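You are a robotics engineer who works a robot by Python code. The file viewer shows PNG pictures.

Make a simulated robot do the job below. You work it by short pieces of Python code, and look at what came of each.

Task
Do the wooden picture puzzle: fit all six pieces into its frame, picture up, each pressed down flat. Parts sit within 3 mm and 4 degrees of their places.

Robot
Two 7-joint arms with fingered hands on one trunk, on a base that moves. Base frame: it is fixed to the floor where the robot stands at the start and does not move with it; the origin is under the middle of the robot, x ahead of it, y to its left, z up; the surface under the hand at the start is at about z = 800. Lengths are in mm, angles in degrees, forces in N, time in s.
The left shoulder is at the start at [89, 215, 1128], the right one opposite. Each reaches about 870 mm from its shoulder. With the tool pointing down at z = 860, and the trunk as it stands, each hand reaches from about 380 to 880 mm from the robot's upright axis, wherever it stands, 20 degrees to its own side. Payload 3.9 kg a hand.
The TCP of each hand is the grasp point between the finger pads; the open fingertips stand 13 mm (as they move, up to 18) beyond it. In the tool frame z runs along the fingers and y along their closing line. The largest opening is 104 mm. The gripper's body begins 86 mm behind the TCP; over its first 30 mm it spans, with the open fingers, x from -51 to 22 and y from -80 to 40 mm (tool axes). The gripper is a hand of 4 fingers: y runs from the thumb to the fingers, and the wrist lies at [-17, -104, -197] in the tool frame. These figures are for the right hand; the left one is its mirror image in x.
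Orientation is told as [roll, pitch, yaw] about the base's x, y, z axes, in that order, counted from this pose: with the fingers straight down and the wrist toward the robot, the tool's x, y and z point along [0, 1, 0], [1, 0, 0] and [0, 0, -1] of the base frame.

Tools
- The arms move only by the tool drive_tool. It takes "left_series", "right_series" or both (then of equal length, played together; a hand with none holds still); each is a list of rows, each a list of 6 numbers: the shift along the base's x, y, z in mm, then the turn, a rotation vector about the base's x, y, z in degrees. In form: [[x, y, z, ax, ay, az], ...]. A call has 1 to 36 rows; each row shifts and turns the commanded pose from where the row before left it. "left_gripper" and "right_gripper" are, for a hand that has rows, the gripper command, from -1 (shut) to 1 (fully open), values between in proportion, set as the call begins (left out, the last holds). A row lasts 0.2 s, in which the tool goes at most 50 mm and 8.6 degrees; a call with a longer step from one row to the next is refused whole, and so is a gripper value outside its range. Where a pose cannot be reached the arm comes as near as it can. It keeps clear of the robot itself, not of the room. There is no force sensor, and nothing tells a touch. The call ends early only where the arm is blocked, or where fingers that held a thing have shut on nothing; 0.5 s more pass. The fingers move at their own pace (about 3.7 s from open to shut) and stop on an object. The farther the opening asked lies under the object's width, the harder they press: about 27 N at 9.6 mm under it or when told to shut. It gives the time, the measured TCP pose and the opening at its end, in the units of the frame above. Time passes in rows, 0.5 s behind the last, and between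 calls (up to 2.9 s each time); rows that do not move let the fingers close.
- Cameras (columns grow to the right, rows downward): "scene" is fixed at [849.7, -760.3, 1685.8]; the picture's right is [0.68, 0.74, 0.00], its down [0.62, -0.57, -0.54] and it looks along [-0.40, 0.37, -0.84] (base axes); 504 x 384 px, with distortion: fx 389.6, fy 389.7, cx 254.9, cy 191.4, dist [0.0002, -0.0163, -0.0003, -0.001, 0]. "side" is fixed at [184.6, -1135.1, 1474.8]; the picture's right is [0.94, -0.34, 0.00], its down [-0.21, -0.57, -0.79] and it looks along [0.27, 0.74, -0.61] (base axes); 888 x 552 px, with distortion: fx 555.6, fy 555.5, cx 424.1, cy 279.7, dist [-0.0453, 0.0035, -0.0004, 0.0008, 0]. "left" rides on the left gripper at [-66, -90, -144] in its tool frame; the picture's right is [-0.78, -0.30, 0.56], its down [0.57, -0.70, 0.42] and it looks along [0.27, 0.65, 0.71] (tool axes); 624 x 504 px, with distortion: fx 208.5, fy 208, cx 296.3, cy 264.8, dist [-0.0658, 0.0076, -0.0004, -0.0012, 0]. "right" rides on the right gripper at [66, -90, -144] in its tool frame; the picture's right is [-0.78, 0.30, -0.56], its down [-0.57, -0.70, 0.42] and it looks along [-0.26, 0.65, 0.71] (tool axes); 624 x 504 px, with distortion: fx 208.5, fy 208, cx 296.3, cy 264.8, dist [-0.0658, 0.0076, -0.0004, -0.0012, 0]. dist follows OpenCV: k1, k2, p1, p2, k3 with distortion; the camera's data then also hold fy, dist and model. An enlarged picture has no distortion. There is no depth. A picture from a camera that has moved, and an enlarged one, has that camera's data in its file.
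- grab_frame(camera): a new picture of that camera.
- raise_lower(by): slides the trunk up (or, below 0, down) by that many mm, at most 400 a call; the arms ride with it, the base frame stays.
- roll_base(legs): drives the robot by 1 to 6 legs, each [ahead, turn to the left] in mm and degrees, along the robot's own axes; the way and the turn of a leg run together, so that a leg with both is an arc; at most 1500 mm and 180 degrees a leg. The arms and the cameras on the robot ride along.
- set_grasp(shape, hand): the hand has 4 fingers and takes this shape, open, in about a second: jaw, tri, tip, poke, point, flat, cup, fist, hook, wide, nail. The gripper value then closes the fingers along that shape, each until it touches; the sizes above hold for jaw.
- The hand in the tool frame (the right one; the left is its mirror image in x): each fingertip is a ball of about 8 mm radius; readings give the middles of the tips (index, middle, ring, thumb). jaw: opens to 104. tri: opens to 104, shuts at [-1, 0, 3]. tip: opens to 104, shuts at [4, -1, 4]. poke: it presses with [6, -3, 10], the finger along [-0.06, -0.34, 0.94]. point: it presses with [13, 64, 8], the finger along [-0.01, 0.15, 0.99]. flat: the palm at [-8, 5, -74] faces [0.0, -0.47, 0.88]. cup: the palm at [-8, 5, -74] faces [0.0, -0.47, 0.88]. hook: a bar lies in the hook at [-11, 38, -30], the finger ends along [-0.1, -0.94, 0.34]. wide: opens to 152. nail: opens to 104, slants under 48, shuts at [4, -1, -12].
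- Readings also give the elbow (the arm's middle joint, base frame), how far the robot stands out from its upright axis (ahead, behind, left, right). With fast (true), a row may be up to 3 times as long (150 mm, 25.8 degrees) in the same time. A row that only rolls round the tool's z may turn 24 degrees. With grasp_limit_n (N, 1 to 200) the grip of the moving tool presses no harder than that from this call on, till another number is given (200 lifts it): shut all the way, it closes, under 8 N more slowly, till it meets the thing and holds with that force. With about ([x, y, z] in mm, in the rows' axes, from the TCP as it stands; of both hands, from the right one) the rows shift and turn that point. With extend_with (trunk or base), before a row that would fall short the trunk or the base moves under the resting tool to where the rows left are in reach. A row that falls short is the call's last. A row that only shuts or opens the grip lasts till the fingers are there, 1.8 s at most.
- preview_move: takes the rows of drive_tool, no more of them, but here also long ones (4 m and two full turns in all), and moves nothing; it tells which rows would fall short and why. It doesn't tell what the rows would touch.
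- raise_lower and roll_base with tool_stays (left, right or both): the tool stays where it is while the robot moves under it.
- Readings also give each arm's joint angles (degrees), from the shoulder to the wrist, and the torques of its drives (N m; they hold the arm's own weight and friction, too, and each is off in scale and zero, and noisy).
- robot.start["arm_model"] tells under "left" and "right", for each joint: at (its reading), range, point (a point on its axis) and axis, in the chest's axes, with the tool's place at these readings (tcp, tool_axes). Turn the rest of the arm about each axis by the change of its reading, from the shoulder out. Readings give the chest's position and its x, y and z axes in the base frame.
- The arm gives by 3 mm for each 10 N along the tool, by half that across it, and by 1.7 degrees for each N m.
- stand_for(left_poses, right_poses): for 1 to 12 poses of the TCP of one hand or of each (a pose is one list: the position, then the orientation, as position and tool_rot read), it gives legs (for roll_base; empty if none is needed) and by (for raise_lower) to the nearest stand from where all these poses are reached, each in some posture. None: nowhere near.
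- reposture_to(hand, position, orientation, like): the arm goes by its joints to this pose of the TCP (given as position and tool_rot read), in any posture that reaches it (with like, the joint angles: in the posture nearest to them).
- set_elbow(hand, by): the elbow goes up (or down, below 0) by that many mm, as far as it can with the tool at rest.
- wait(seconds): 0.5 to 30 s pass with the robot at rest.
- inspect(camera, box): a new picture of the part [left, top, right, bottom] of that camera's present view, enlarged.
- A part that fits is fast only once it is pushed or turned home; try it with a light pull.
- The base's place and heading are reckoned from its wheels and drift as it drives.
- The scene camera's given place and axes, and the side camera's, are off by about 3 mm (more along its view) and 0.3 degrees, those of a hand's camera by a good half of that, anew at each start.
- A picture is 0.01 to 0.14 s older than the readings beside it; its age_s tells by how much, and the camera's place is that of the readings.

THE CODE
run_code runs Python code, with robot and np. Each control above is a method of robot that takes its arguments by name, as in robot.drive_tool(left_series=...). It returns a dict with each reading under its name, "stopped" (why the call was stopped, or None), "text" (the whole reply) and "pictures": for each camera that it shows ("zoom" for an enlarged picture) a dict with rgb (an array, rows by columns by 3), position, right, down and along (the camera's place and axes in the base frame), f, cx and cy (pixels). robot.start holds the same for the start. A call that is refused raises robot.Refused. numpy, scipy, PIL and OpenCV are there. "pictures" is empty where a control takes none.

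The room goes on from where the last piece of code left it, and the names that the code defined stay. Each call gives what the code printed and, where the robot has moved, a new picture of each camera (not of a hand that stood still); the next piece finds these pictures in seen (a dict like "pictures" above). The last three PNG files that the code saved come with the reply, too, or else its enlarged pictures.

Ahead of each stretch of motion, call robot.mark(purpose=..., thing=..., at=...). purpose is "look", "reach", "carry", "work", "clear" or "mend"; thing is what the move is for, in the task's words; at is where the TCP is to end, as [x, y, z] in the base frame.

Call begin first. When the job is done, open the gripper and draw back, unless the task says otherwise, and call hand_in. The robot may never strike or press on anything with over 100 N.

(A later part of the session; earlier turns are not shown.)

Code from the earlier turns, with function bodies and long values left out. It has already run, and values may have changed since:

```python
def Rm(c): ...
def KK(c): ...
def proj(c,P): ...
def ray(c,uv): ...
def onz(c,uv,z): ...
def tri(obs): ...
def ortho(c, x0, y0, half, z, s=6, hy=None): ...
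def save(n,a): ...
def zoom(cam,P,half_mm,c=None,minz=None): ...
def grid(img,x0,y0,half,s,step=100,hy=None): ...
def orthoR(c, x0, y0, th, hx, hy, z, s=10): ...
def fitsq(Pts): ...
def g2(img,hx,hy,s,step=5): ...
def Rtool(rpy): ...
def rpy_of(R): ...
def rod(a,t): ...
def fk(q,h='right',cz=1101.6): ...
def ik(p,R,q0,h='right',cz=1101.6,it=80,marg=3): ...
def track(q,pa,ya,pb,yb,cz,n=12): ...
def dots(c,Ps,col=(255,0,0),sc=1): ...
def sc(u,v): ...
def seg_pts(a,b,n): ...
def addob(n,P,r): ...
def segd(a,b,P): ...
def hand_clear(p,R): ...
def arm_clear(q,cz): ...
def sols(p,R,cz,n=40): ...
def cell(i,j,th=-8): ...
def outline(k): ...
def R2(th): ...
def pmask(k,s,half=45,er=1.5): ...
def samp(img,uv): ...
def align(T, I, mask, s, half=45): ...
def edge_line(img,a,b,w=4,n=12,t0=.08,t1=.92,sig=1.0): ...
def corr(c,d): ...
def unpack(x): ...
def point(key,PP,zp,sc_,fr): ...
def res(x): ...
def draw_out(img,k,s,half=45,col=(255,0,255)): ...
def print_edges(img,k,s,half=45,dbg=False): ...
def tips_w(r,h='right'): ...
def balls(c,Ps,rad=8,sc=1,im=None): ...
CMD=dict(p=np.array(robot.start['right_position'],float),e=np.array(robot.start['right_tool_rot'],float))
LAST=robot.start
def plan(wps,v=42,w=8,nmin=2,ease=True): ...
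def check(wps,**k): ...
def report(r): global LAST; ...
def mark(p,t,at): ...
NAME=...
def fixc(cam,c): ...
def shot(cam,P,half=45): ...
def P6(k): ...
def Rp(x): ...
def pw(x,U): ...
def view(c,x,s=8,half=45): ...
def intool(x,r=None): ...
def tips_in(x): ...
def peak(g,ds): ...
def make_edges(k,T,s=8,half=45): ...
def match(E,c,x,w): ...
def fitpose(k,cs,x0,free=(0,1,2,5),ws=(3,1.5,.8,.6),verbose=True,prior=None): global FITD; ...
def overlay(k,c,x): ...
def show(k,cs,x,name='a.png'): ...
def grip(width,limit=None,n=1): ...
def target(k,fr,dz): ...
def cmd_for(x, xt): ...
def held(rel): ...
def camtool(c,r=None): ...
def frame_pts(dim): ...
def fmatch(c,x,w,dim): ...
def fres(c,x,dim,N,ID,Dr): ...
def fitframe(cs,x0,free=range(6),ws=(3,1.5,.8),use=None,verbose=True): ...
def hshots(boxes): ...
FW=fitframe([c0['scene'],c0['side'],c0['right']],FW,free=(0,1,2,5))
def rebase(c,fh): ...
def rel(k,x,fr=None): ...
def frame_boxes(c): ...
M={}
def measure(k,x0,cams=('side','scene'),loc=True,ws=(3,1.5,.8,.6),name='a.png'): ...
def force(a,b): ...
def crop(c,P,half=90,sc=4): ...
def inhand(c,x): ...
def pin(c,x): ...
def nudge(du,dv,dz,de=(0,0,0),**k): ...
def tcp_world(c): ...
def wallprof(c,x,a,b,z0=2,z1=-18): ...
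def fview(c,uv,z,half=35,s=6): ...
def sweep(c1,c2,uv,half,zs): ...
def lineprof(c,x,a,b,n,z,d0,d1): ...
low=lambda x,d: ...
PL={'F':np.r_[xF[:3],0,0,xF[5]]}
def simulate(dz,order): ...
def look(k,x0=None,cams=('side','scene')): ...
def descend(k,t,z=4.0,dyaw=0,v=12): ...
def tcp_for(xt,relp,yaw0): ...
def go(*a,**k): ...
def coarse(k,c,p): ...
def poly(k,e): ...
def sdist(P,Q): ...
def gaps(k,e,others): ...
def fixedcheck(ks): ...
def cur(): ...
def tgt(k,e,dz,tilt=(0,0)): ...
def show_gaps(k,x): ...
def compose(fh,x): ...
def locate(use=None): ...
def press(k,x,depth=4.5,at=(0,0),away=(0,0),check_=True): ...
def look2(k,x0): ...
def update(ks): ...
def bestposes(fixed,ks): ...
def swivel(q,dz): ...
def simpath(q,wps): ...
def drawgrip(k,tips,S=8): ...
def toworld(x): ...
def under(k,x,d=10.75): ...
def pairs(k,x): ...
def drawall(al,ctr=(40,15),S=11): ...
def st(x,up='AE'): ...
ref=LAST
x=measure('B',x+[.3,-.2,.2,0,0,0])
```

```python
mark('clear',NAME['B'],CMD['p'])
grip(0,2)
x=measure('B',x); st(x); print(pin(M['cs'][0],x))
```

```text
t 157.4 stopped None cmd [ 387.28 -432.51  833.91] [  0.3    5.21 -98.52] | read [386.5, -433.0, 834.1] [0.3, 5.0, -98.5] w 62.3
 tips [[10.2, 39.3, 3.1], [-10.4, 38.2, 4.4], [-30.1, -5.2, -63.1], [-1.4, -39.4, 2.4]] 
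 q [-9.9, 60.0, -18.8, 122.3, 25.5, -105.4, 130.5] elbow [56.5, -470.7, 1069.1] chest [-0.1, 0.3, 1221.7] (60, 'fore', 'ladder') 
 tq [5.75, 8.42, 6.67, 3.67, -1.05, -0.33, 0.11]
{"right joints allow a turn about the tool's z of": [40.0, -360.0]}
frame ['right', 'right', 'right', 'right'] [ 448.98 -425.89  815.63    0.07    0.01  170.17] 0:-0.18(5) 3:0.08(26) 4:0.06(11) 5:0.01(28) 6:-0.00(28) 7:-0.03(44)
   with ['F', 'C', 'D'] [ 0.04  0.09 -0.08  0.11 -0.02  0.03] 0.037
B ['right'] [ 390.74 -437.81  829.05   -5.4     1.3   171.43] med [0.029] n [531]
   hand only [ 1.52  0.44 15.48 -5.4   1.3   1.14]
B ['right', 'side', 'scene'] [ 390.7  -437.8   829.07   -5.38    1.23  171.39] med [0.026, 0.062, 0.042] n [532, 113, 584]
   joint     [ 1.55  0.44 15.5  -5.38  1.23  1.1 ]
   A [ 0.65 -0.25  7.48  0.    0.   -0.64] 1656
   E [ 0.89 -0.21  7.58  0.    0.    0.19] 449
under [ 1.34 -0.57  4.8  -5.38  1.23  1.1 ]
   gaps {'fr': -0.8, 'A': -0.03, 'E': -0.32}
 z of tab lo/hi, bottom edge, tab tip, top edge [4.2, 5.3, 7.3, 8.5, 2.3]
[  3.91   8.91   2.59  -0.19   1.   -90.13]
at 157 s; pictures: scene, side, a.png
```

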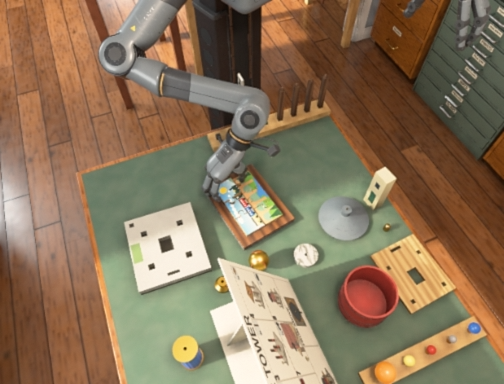

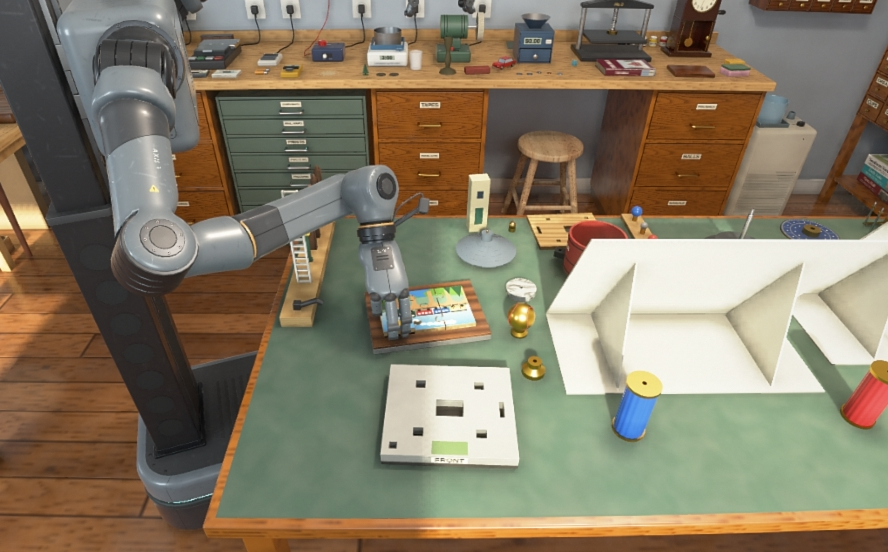

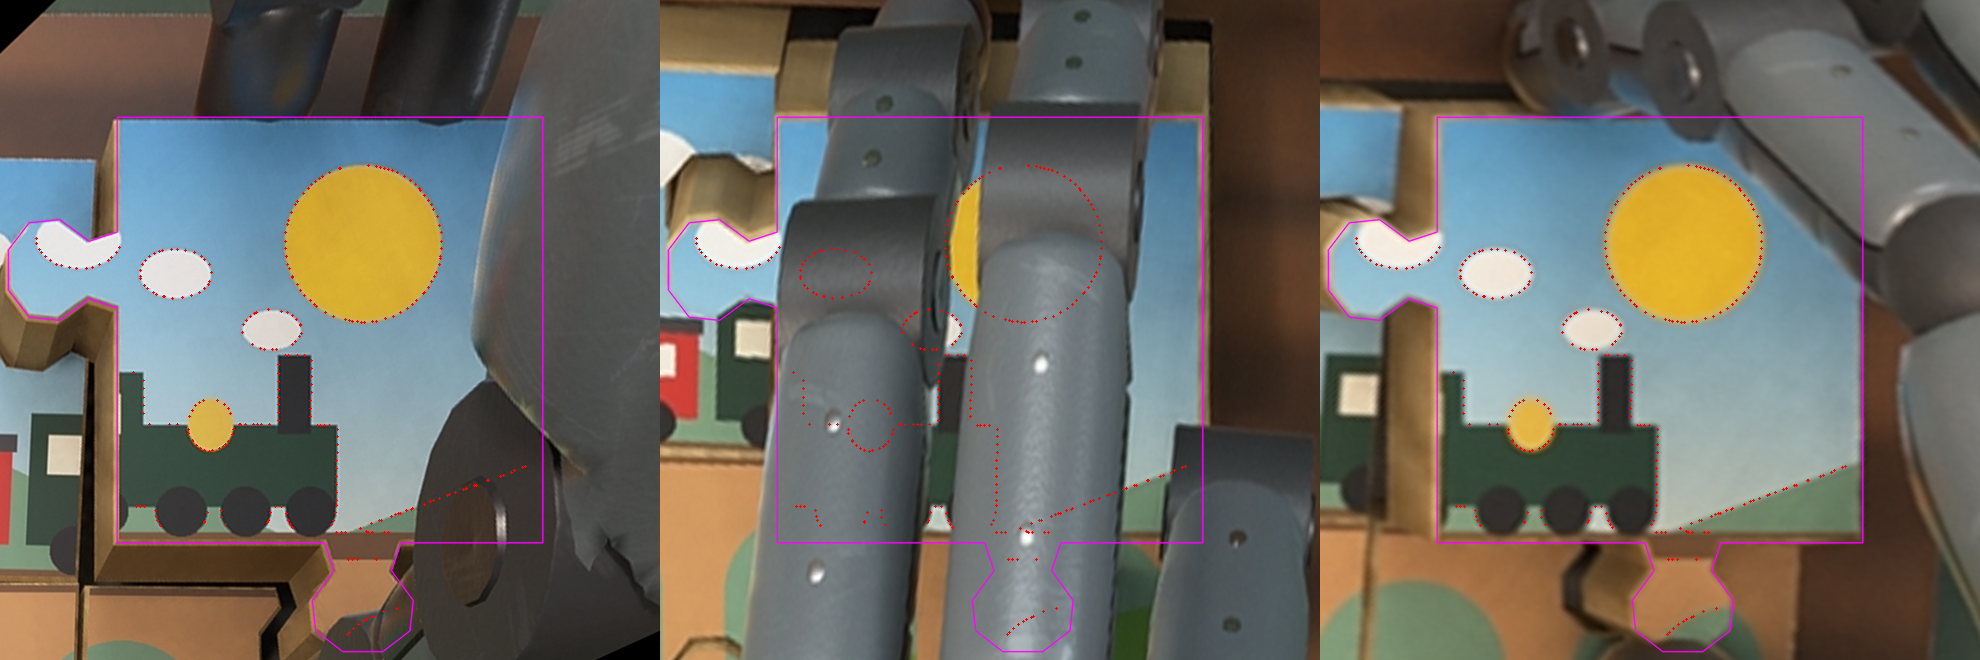

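```python
al=bestposes(cur(),'B')
mark('carry',NAME['B'],CMD['p'])
r=nudge(-0.8,0.4,0.0,de=(0,0,-0.65),v=2,post=1); print(force(ref,LAST))
x=measure('B',x+[.8,-.6,0,0,0,-.7]); st(x); print(pin(M['cs'][0],x))
```

```text
{'B': ([0.6, -0.15, -0.0], 0.45)}
t 158.1 stopped None cmd [ 388.   -433.04  833.91] [  0.3    5.21 -99.17] | read [388.3, -433.8, 831.5] [0.2, 4.8, -99.0] w 62.6
 tips [[10.2, 39.3, 3.1], [-10.4, 38.2, 4.4], [-30.2, -5.4, -59.1], [0.2, -40.7, 3.1]] 
 q [-9.3, 59.7, -18.9, 121.9, 25.6, -105.9, 130.8] elbow [62.1, -467.8, 1064.6] chest [-0.0, 0.2, 1221.7] (60, 'fore', 'ladder') 
 tq [6.58, 8.43, 7.48, 3.91, -1.15, -0.12, 0.1]
{"right joints allow a turn about the tool's z of": [40.0, -360.0]}
[-0.45 -0.36 -2.24 -0.45 -0.1   0.15]
frame ['right', 'right', 'right', 'right'] [ 448.49 -423.9   815.24    0.12    0.02  170.08] 0:-0.06(5) 3:0.10(25) 4:0.05(11) 5:0.01(28) 6:0.00(27) 7:-0.04(43)
   with ['F', 'C', 'D'] [ 0.02  0.09 -0.06  0.09 -0.    0.03] 0.036
B ['right'] [ 392.29 -437.96  829.09   -5.42    1.38  170.37] med [0.028] n [533]
   hand only [-0.04  0.33 15.52 -5.42  1.38  0.08]
B ['right', 'side', 'scene'] [ 392.25 -437.95  829.13   -5.4     1.3   170.32] med [0.026, 0.065, 0.044] n [533, 112, 586]
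   joint     [ 0.    0.32 15.56 -5.4   1.3   0.03]
   A [ 0.24 -0.34  7.48  0.    0.   -0.07] 1662
   E [ 0.88 -0.2   7.58  0.    0.    0.23] 433
under [-0.24 -0.69  4.86 -5.4   1.3   0.03]
   gaps {'fr': 1.28, 'A': 0.19, 'E': -0.22}
 z of tab lo/hi, bottom edge, tab tip, top edge [4.3, 5.4, 7.4, 8.5, 2.4]
[  4.15   8.89   2.59  -0.28   1.18 -90.66]
at 158 s; pictures: scene, side, a.png
```

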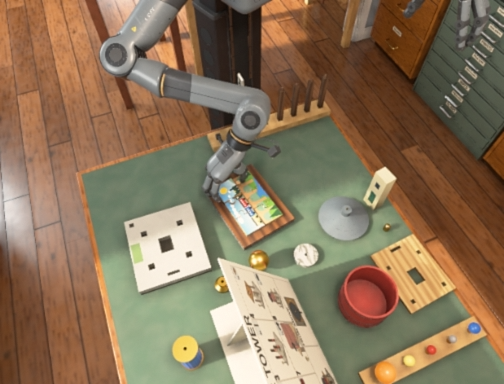

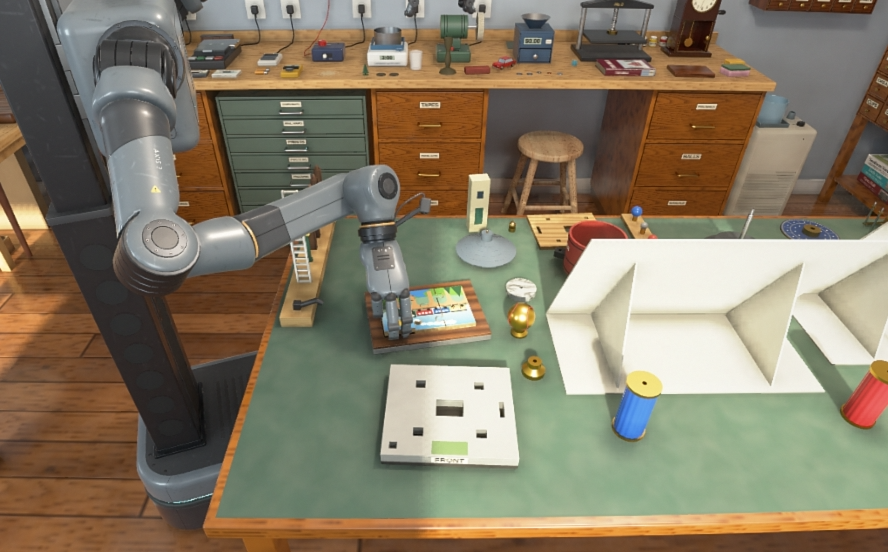

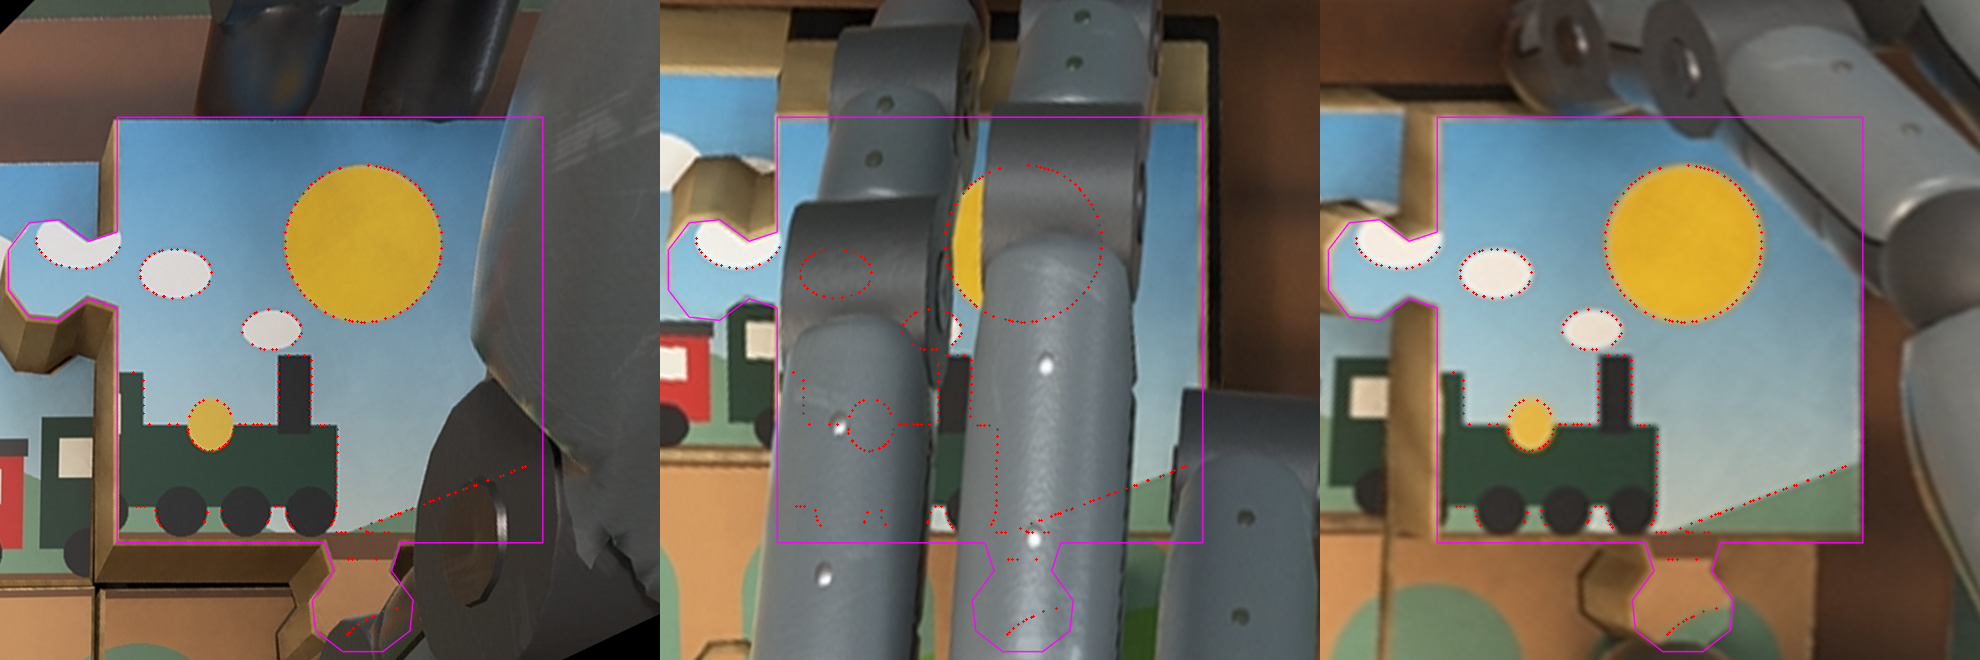

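```python
r=nudge(0.6,0.65,0.0,de=(0,0,0.15),v=2,post=1); print(force(ref,LAST))
x=measure('B',x+[-.6,-.5,0,0,0,.1]); st(x); print(pin(M['cs'][0],x))
```

```text
t 158.8 stopped None cmd [ 387.3  -433.57  833.91] [  0.3    5.21 -99.02] | read [388.4, -433.1, 833.5] [0.3, 4.9, -98.9] w 62.6
 tips [[10.2, 39.3, 3.1], [-10.4, 38.2, 4.4], [-29.3, -5.6, -58.2], [0.2, -40.7, 3.1]] 
 q [-9.7, 59.8, -18.6, 122.0, 25.6, -105.7, 130.7] elbow [59.8, -469.7, 1065.3] chest [-0.0, 0.2, 1221.7] (61, 'fore', 'ladder') 
 tq [5.43, 9.17, 6.92, 3.71, -1.18, -0.42, 0.09]
{"right joints allow a turn about the tool's z of": [40.0, -360.0]}
[ 1.38 -0.01 -1.83 -0.28  0.06  0.09]
frame ['right', 'right', 'right', 'right'] [ 449.53 -424.51  814.85   -0.08    0.03  170.18] 0:-0.11(5) 3:0.09(23) 4:0.05(11) 5:0.01(27) 6:0.00(27) 7:-0.03(44)
   with ['F', 'C', 'D'] [ 0.02  0.1  -0.06  0.1  -0.01  0.03] 0.04
B ['right'] [ 391.65 -438.85  829.16   -5.49    1.5   170.46] med [0.029] n [531]
   hand only [ 0.45  1.31 15.58 -5.49  1.5   0.17]
B ['right', 'side', 'scene'] [ 391.62 -438.84  829.19   -5.48    1.41  170.41] med [0.022, 0.067, 0.046] n [531, 112, 577]
   joint     [ 0.48  1.31 15.62 -5.48  1.41  0.13]
   A [ 0.26 -0.22  7.48  0.    0.    0.19] 1664
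   E [ 0.88 -0.21  7.58  0.    0.    0.22] 449
under [ 0.22  0.28  4.92 -5.48  1.41  0.13]
   gaps {'fr': 0.61, 'A': 0.5, 'E': 0.17}
 z of tab lo/hi, bottom edge, tab tip, top edge [4.4, 5.5, 7.5, 8.6, 2.4]
[  4.18   8.86   2.57  -0.3    1.22 -90.59]
at 159 s; pictures: scene, side, a.png
```

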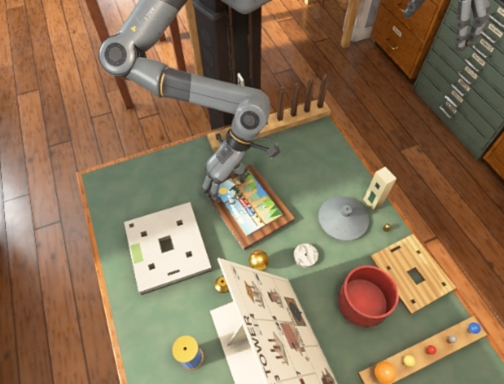

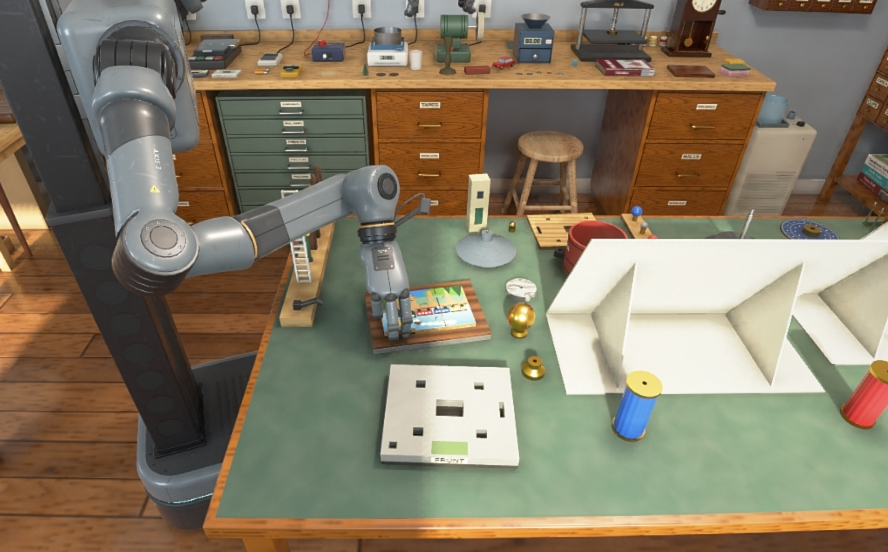

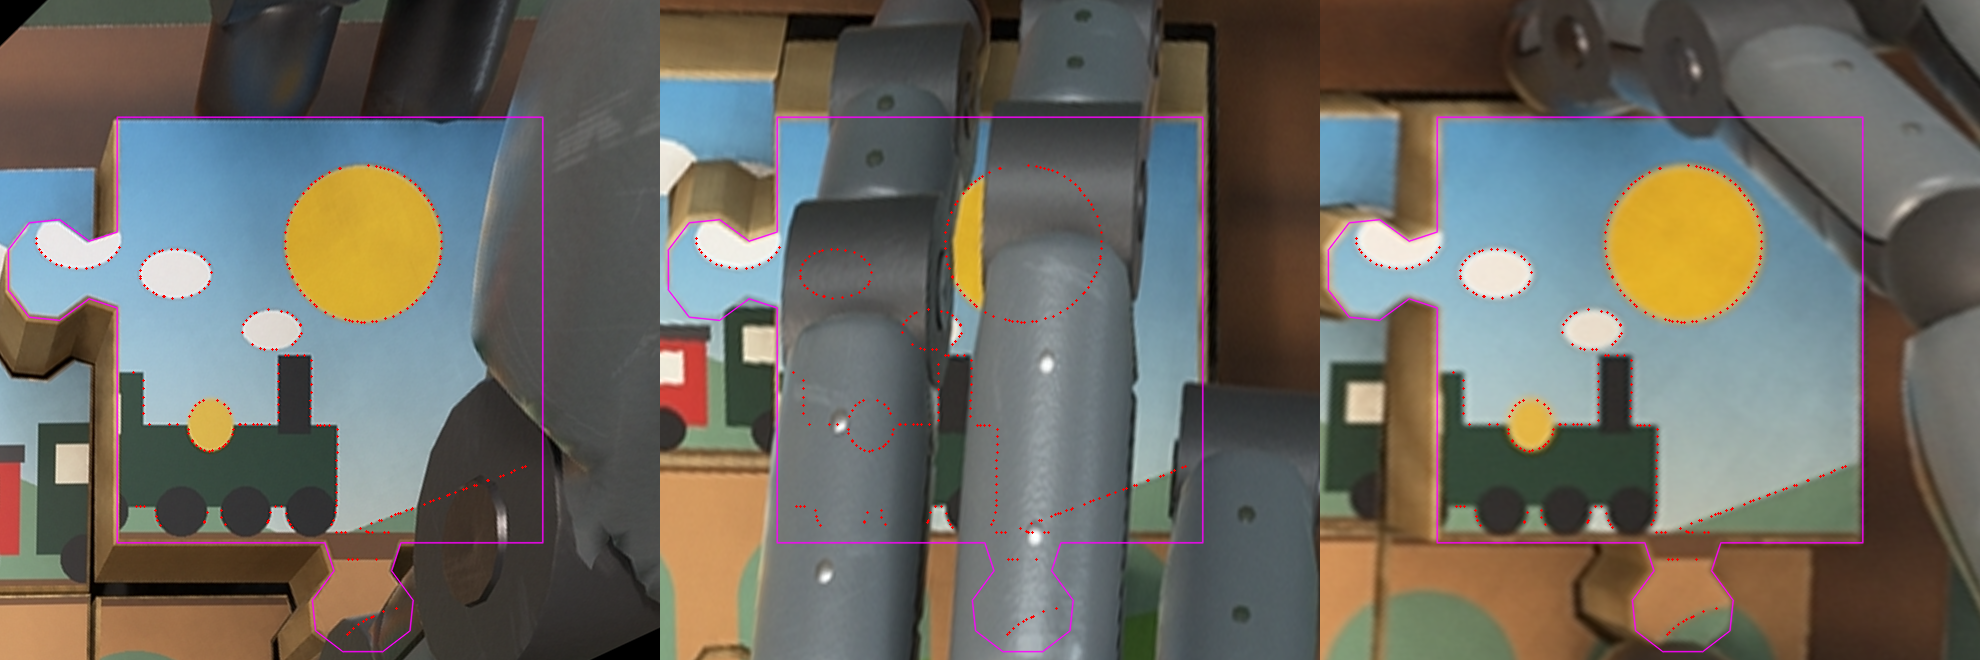

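```python
mark('clear',NAME['B'],CMD['p'])
grip(73)
x1=tgt('B',(0.4,0,0.1),7.5)
save('b.png',np.hstack([np.pad(shot('scene',x1[:3],45)['rgb'],((0,130),(0,0),(0,0)))[:503],shot('right',x1[:3],55)['rgb'][:503],shot('side',x1[:3],45)['rgb'][:503]]))
x=measure('B',x1); st(x)
```

```text
t 160.0 stopped None cmd [ 387.3  -433.57  833.91] [  0.3    5.21 -99.02] | read [388.2, -433.1, 833.8] [0.3, 4.8, -98.9] w 72.9
 tips [[11.2, 44.7, 4.0], [-10.6, 45.7, 4.5], [-29.3, -5.6, -58.2], [-1.7, -46.5, 2.5]] 
 q [-9.7, 59.8, -18.6, 122.0, 25.6, -105.7, 130.7] elbow [59.8, -469.7, 1065.3] chest [-0.1, 0.3, 1221.7] (61, 'fore', 'ladder') 
 tq [6.49, 8.81, 6.96, 3.62, -1.16, -0.45, 0.0]
{"right joints allow a turn about the tool's z of": [40.0, -360.0]}
frame ['right', 'right', 'right', 'right'] [ 449.48 -424.49  814.88   -0.09    0.05  170.18] 0:-0.14(4) 3:0.10(21) 4:0.04(10) 5:0.01(27) 6:-0.01(28) 7:-0.03(44)
   with ['F', 'C', 'D'] [ 0.04  0.1  -0.07  0.12 -0.02  0.03] 0.037
B ['right'] [ 391.94 -437.03  821.06   -0.35    0.13  170.76] med [0.027] n [550]
   hand only [ 0.47 -0.53  7.49 -0.35  0.13  0.47]
B ['right', 'side', 'scene'] [ 391.92 -437.04  821.04   -0.26    0.05  170.72] med [0.028, 0.054, 0.038] n [550, 115, 586]
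   joint     [ 0.48 -0.52  7.47 -0.26  0.05  0.43]
   A [ 0.27 -0.28  7.48  0.    0.    0.12] 1665
   E [ 0.86 -0.22  7.58  0.    0.    0.19] 490
under [ 0.47 -0.56 -3.28 -0.26  0.05  0.43]
   gaps {'fr': 0.38, 'A': 0.3, 'E': 0.34}
 z of tab lo/hi, bottom edge, tab tip, top edge [-3.3, -3.3, -3.2, -3.1, -3.4]
at 160 s; pictures: scene, right, side, a.png
```

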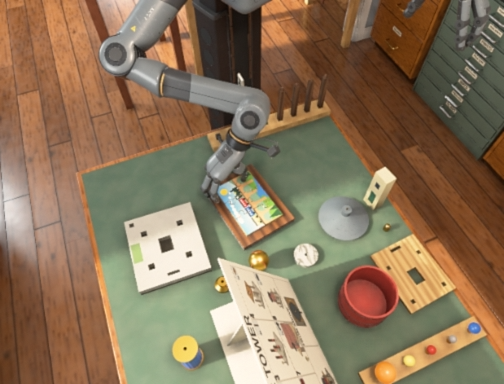

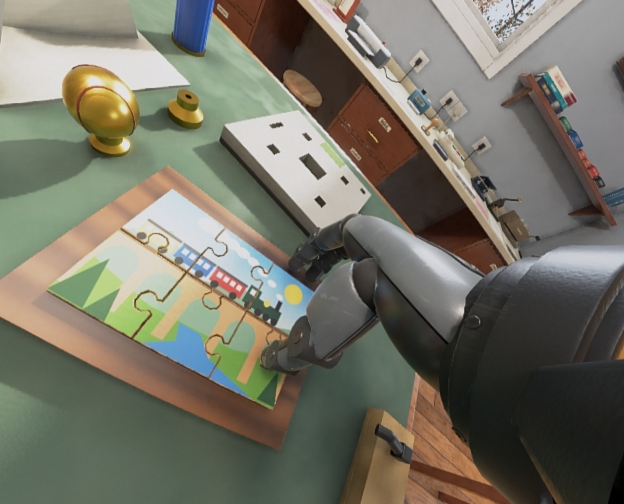

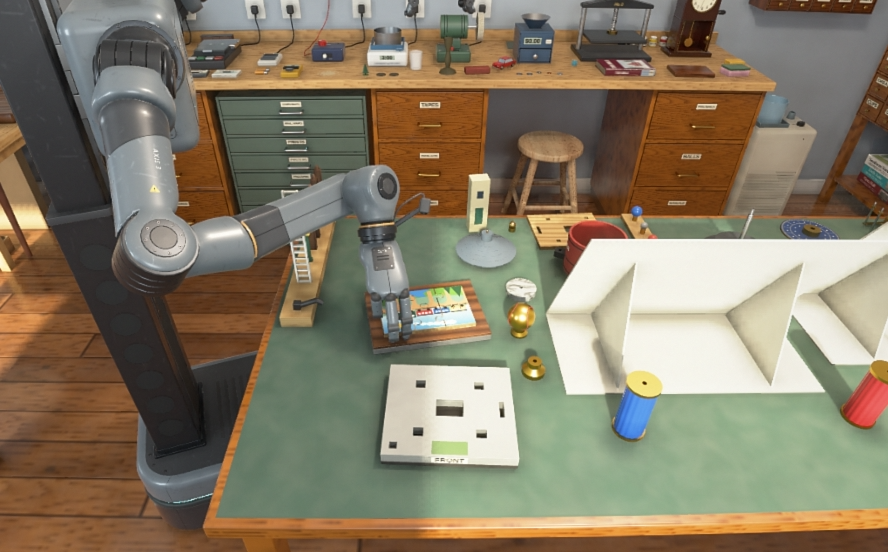

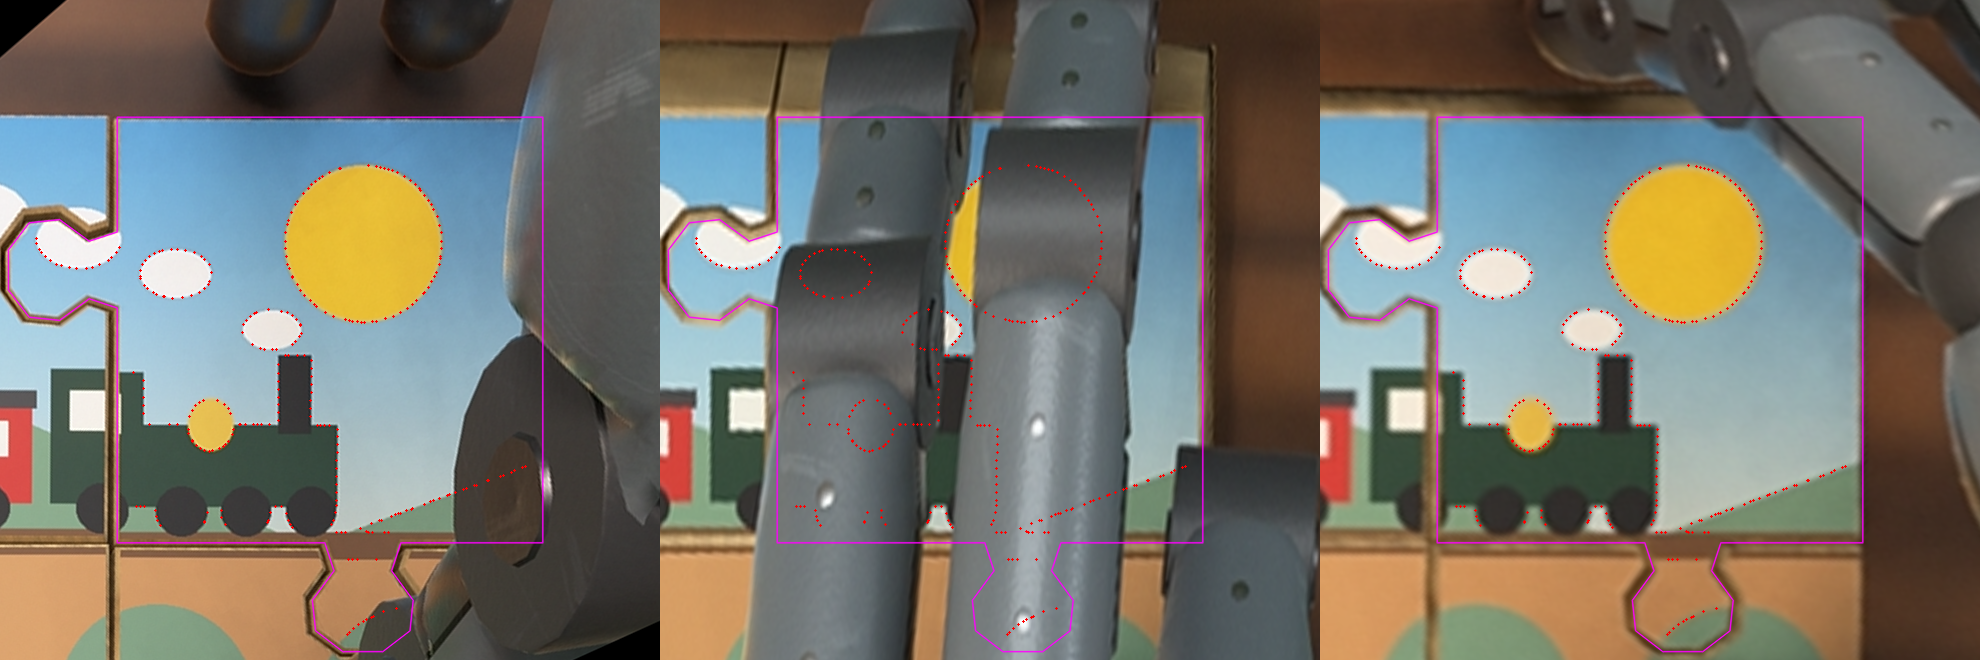

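```python
PL['B']=np.r_[x[:3],0,0,x[5]]
ref=press('B',x,at=(-1,0),away=(0,0))
save('b.png',np.hstack([np.pad(shot('scene',x[:3],45)['rgb'],((0,130),(0,0),(0,0)))[:503],shot('right',x[:3],55)['rgb'][:503],shot('side',x[:3],45)['rgb'][:503]]))
```

```text
t 161.2 stopped None cmd [ 391.55 -441.05  841.54] [  0.     0.   -99.02] | read [392.7, -440.4, 840.9] [0.1, 0.1, -99.0] w 72.2
 tips [[10.3, 43.7, 3.9], [-11.2, 43.6, 4.5], [-29.5, -7.0, -53.7], [-1.7, -46.5, 2.5]] 
 q [-6.7, 60.3, -21.7, 120.8, 23.0, -109.0, 131.3] elbow [71.3, -468.2, 1067.6] chest [-0.0, 0.1, 1221.7] (58, 'fore', 'ladder') 
 tq [5.93, 8.46, 7.47, 4.18, -1.19, -0.4, 0.0]
{"right joints allow a turn about the tool's z of": [30.0, -360.0]}
t 164.2 stopped None cmd [ 391.55 -441.05  832.54] [  0.     0.   -99.02] | read [392.0, -441.3, 838.0] [0.3, 0.1, -99.0] w 22.5
 tips [[8.6, 19.3, 3.4], [-10.6, 18.5, 2.9], [-29.5, -7.0, -53.7], [-0.1, -20.2, 2.7]] 
 q [-6.6, 59.9, -22.3, 120.0, 22.3, -108.3, 131.4] elbow [67.6, -466.7, 1065.2] chest [-2.3, 0.3, 1221.6] (57, 'fore', 'ladder') 
 tq [3.8, 7.04, 3.95, 1.91, 0.02, 0.39, -0.02]
{"right joints allow a turn about the tool's z of": [30.0, -360.0]}
force [-2.04  0.74 11.99  0.24 -0.06  0.04]
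at 164 s; pictures: scene, right, side
```

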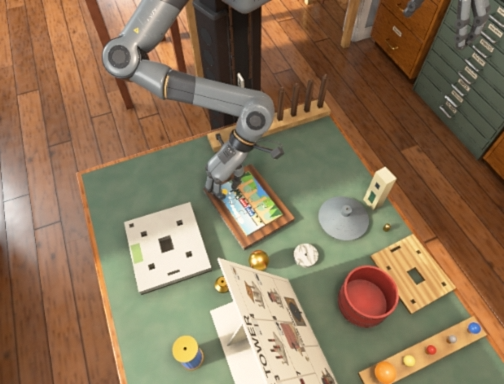

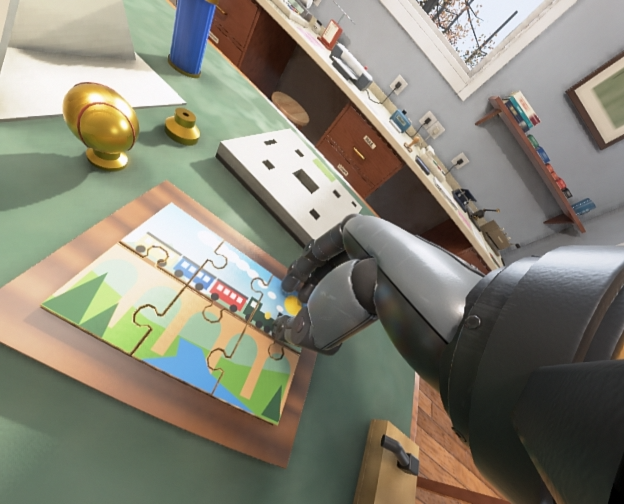

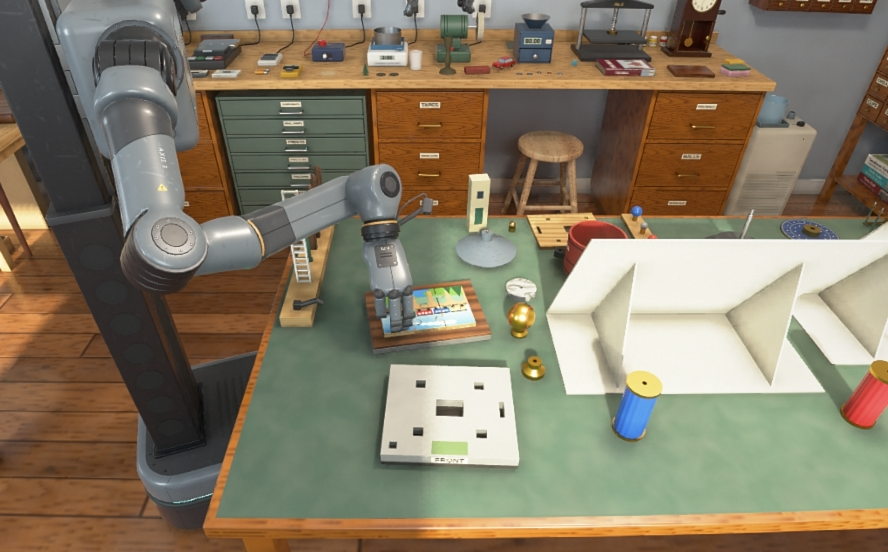

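```python
x=measure('B',x)
p0=np.r_[CMD['p'],CMD['e']]
W=[p0+[0,0,16,0,0,0],[392,-450,905,0,2,-88],[390,-480,1000,0,4,-60]]
check(W)
```

```text
frame ['right', 'right', 'right', 'right'] [ 449.6  -423.87  814.91    0.05   -0.1   170.15] 0:0.13(6) 3:0.07(30) 4:-0.02(15) 5:0.01(24) 6:0.00(27) 7:-0.02(42)
   with ['F', 'C', 'D'] [ 0.08  0.09 -0.07  0.13 -0.08  0.02] 0.039
B ['right'] [ 391.95 -437.02  820.97   -0.3     0.14  170.71] med [0.033] n [424]
   hand only [ 0.46 -0.54  7.39 -0.3   0.14  0.43]
B ['right', 'side', 'scene'] [ 391.9  -437.02  820.99   -0.3     0.09  170.71] med [0.03, 0.107, 0.053] n [421, 61, 394]
   joint     [ 0.51 -0.53  7.42 -0.3   0.09  0.43]
8 rows; hand (75, 'wrist', 'ladder') arm (59, 'fore', 'ladder') ik 0.2 q [-32.  69.  23. 137.  41. -93.  85.] elbow [  -6. -493. 1144.]
every row is in reach
right fingertips at the last pose, as now bent (base frame): [[407.0, -493.0, 994.0], [391.0, -502.0, 994.0], [363.0, -493.0, 1054.0], [381.0, -463.0, 998.0]]
at 164 s; pictures: scene, side, a.png
```

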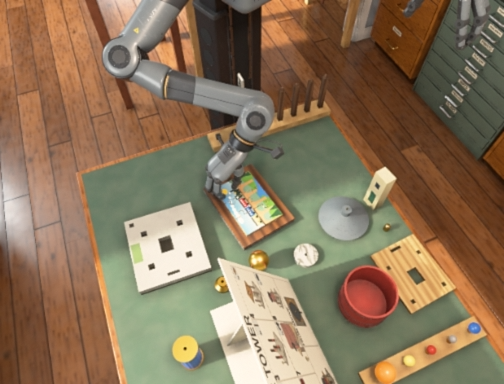

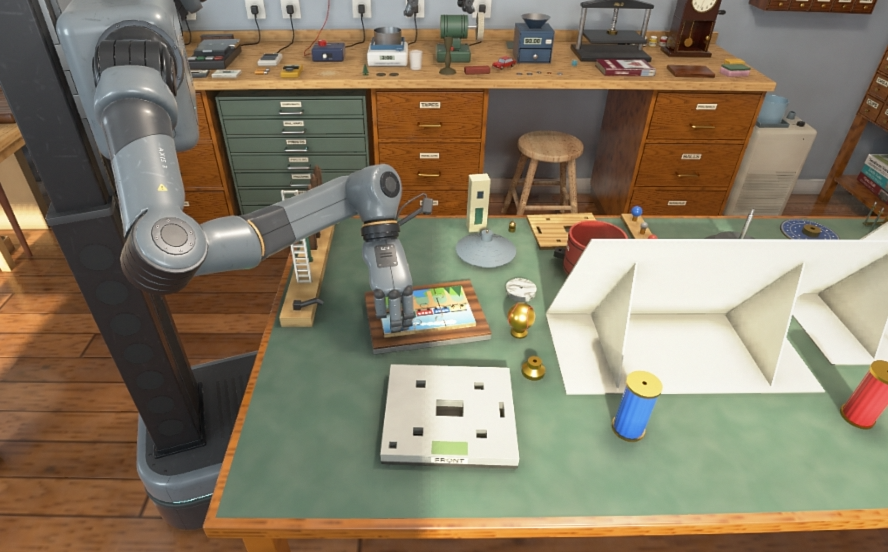

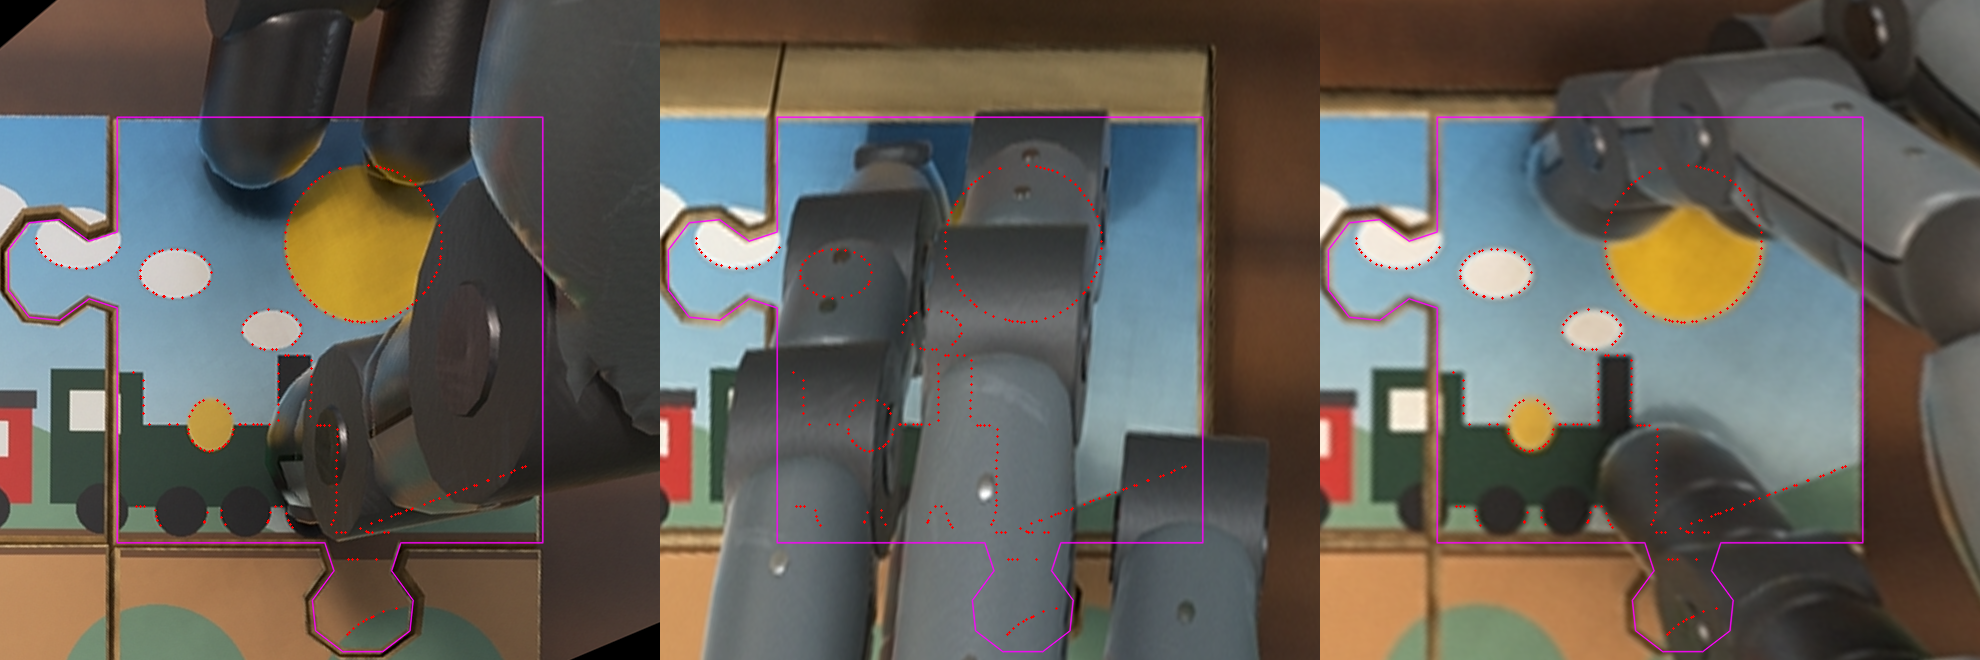

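```python
mark('clear','puzzle',W[-1]); r=go([W[0]],v=10)
locate()
for s in 'FABCDE':
    hw=rebase(shot('right',PL[s][:3],50),M['fh']); cs=[hw]+[shot(c,PL[s][:3],50) for c in ('side','scene')]
    xs=fitpose(s,cs,PL[s],free=range(6),ws=(1.5,.8,.6),verbose=False); print(s,rel(s,xs),[int((np.abs(a)<.2).sum()) for a in FITD[1]])
r=go(W[1:],width=104,v=26,w=6)
fixedcheck('FABCDE')
a=robot.grab_frame(camera='side')['pictures']['side']['rgb']; b=robot.grab_frame(camera='scene')['pictures']['scene']['rgb']
a0=robot.start['pictures']['side']['rgb']; b0=robot.start['pictures']['scene']['rgb']
pad=lambda z:np.pad(z,((0,552-384),(0,0),(0,0)))
z1=shot('scene',FW[:3],115)['rgb']; z2=shot('side',FW[:3],95)['rgb']
save('a.png',np.vstack([np.hstack([a0,pad(b0)]),np.hstack([a,pad(b)])]))
save('b.png',np.hstack([z2,np.pad(z1,((0,z2.shape[0]-z1.shape[0]),(0,0),(0,0)))]))
```

```text
t 165.4 stopped None cmd [ 391.55 -441.05  848.54] [  0.     0.   -99.02] | read [391.2, -441.6, 847.7] [-0.2, -0.1, -99.0] w 22.5
 tips [[8.6, 19.3, 3.4], [-10.6, 18.5, 2.9], [-29.5, -7.0, -53.7], [-0.1, -20.2, 2.7]] 
 q [-6.6, 61.1, -21.3, 121.6, 24.0, -109.8, 131.4] elbow [71.8, -469.1, 1070.5] chest [1.0, -0.2, 1221.7] (60, 'fore', 'ladder') 
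 tq [7.1, 8.55, 6.7, 4.04, -1.21, -0.32, 0.01]
{"right joints allow a turn about the tool's z of": [30.0, -160.0]}
frame ['right', 'right', 'right', 'right'] [ 448.4  -424.18  817.39    0.1    -0.08  170.31] 0:-0.02(6) 3:0.08(44) 4:0.02(15) 5:-0.00(26) 6:0.01(28) 7:-0.03(51)
   with ['F', 'C', 'D'] [ 0.02  0.08 -0.07  0.09 -0.03  0.02] 0.044
F [-0.14 -0.34  7.46 -0.11 -0.04 -0.02] [585, 584, 583]
A [ 0.26 -0.28  7.49 -0.03 -0.05  0.15] [833, 822, 832]
B [ 0.49 -0.54  7.5  -0.23  0.07  0.47] [494, 174, 421]
C [ 0.07 -0.37  7.55 -0.14  0.07  0.25] [597, 573, 593]
D [ 0.82 -0.15  7.52  0.19 -0.01  0.59] [483, 417, 474]
E [ 0.88 -0.22  7.55 -0.16 -0.07  0.2 ] [554, 22, 453]
t 167.8 stopped None cmd [ 390. -480. 1000.] [  0.   4. -60.] | read [391.3, -480.6, 999.0] [-0.3, 4.0, -59.9] w 101.5
 tips [[12.0, 59.5, 2.8], [-10.8, 59.8, 3.9], [-29.5, -7.0, -53.7], [0.8, -60.0, 2.0]] 
 q [-30.9, 69.0, 22.7, 136.3, 40.1, -93.8, 84.3] elbow [-5.4, -492.0, 1142.4] chest [1.0, -0.1, 1222.0] (178, 'fore', 'ladder') 
 tq [4.73, 9.35, 8.16, 2.21, -1.34, 0.12, 0.12]
{"right joints allow a turn about the tool's z of": [80.0, -250.0]}
frame ['scene', 'side'] [ 450.06 -420.1   813.57    0.      0.    170.26] 0:-0.15(6) 1:0.48(7) 2:0.03(67) 4:-0.06(50) 5:-0.02(50) 6:0.19(62) 7:0.11(74)
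F ['side', 'scene'] [ 498.99 -455.56  821.06    0.      0.    170.3 ] med [0.031, 0.048] n [584, 583]
    F [-0.17 -0.33  7.49  0.    0.    0.01]
A ['side', 'scene'] [ 445.32 -446.46  821.11    0.      0.    170.42] med [0.037, 0.045] n [833, 832]
    A [ 0.26 -0.24  7.54  0.    0.    0.13]
B ['side', 'scene'] [ 391.89 -437.09  821.16    0.      0.    170.77] med [0.046, 0.053] n [587, 582]
    B [ 0.51 -0.46  7.59  0.    0.    0.48]
C ['side', 'scene'] [ 507.85 -402.24  821.11    0.      0.    170.54] med [0.033, 0.062] n [576, 593]
    C [ 0.09 -0.37  7.54  0.    0.    0.25]
D ['side', 'scene'] [ 453.87 -393.24  821.08    0.      0.    170.86] med [0.034, 0.047] n [472, 467]
    D [ 0.81 -0.14  7.51  0.    0.    0.58]
E ['side', 'scene'] [ 400.6  -384.03  821.16    0.      0.    170.48] med [0.025, 0.032] n [554, 551]
    E [ 0.87 -0.23  7.58  0.    0.    0.19]
at 168 s; pictures: scene, right, side, a.png, b.png
```

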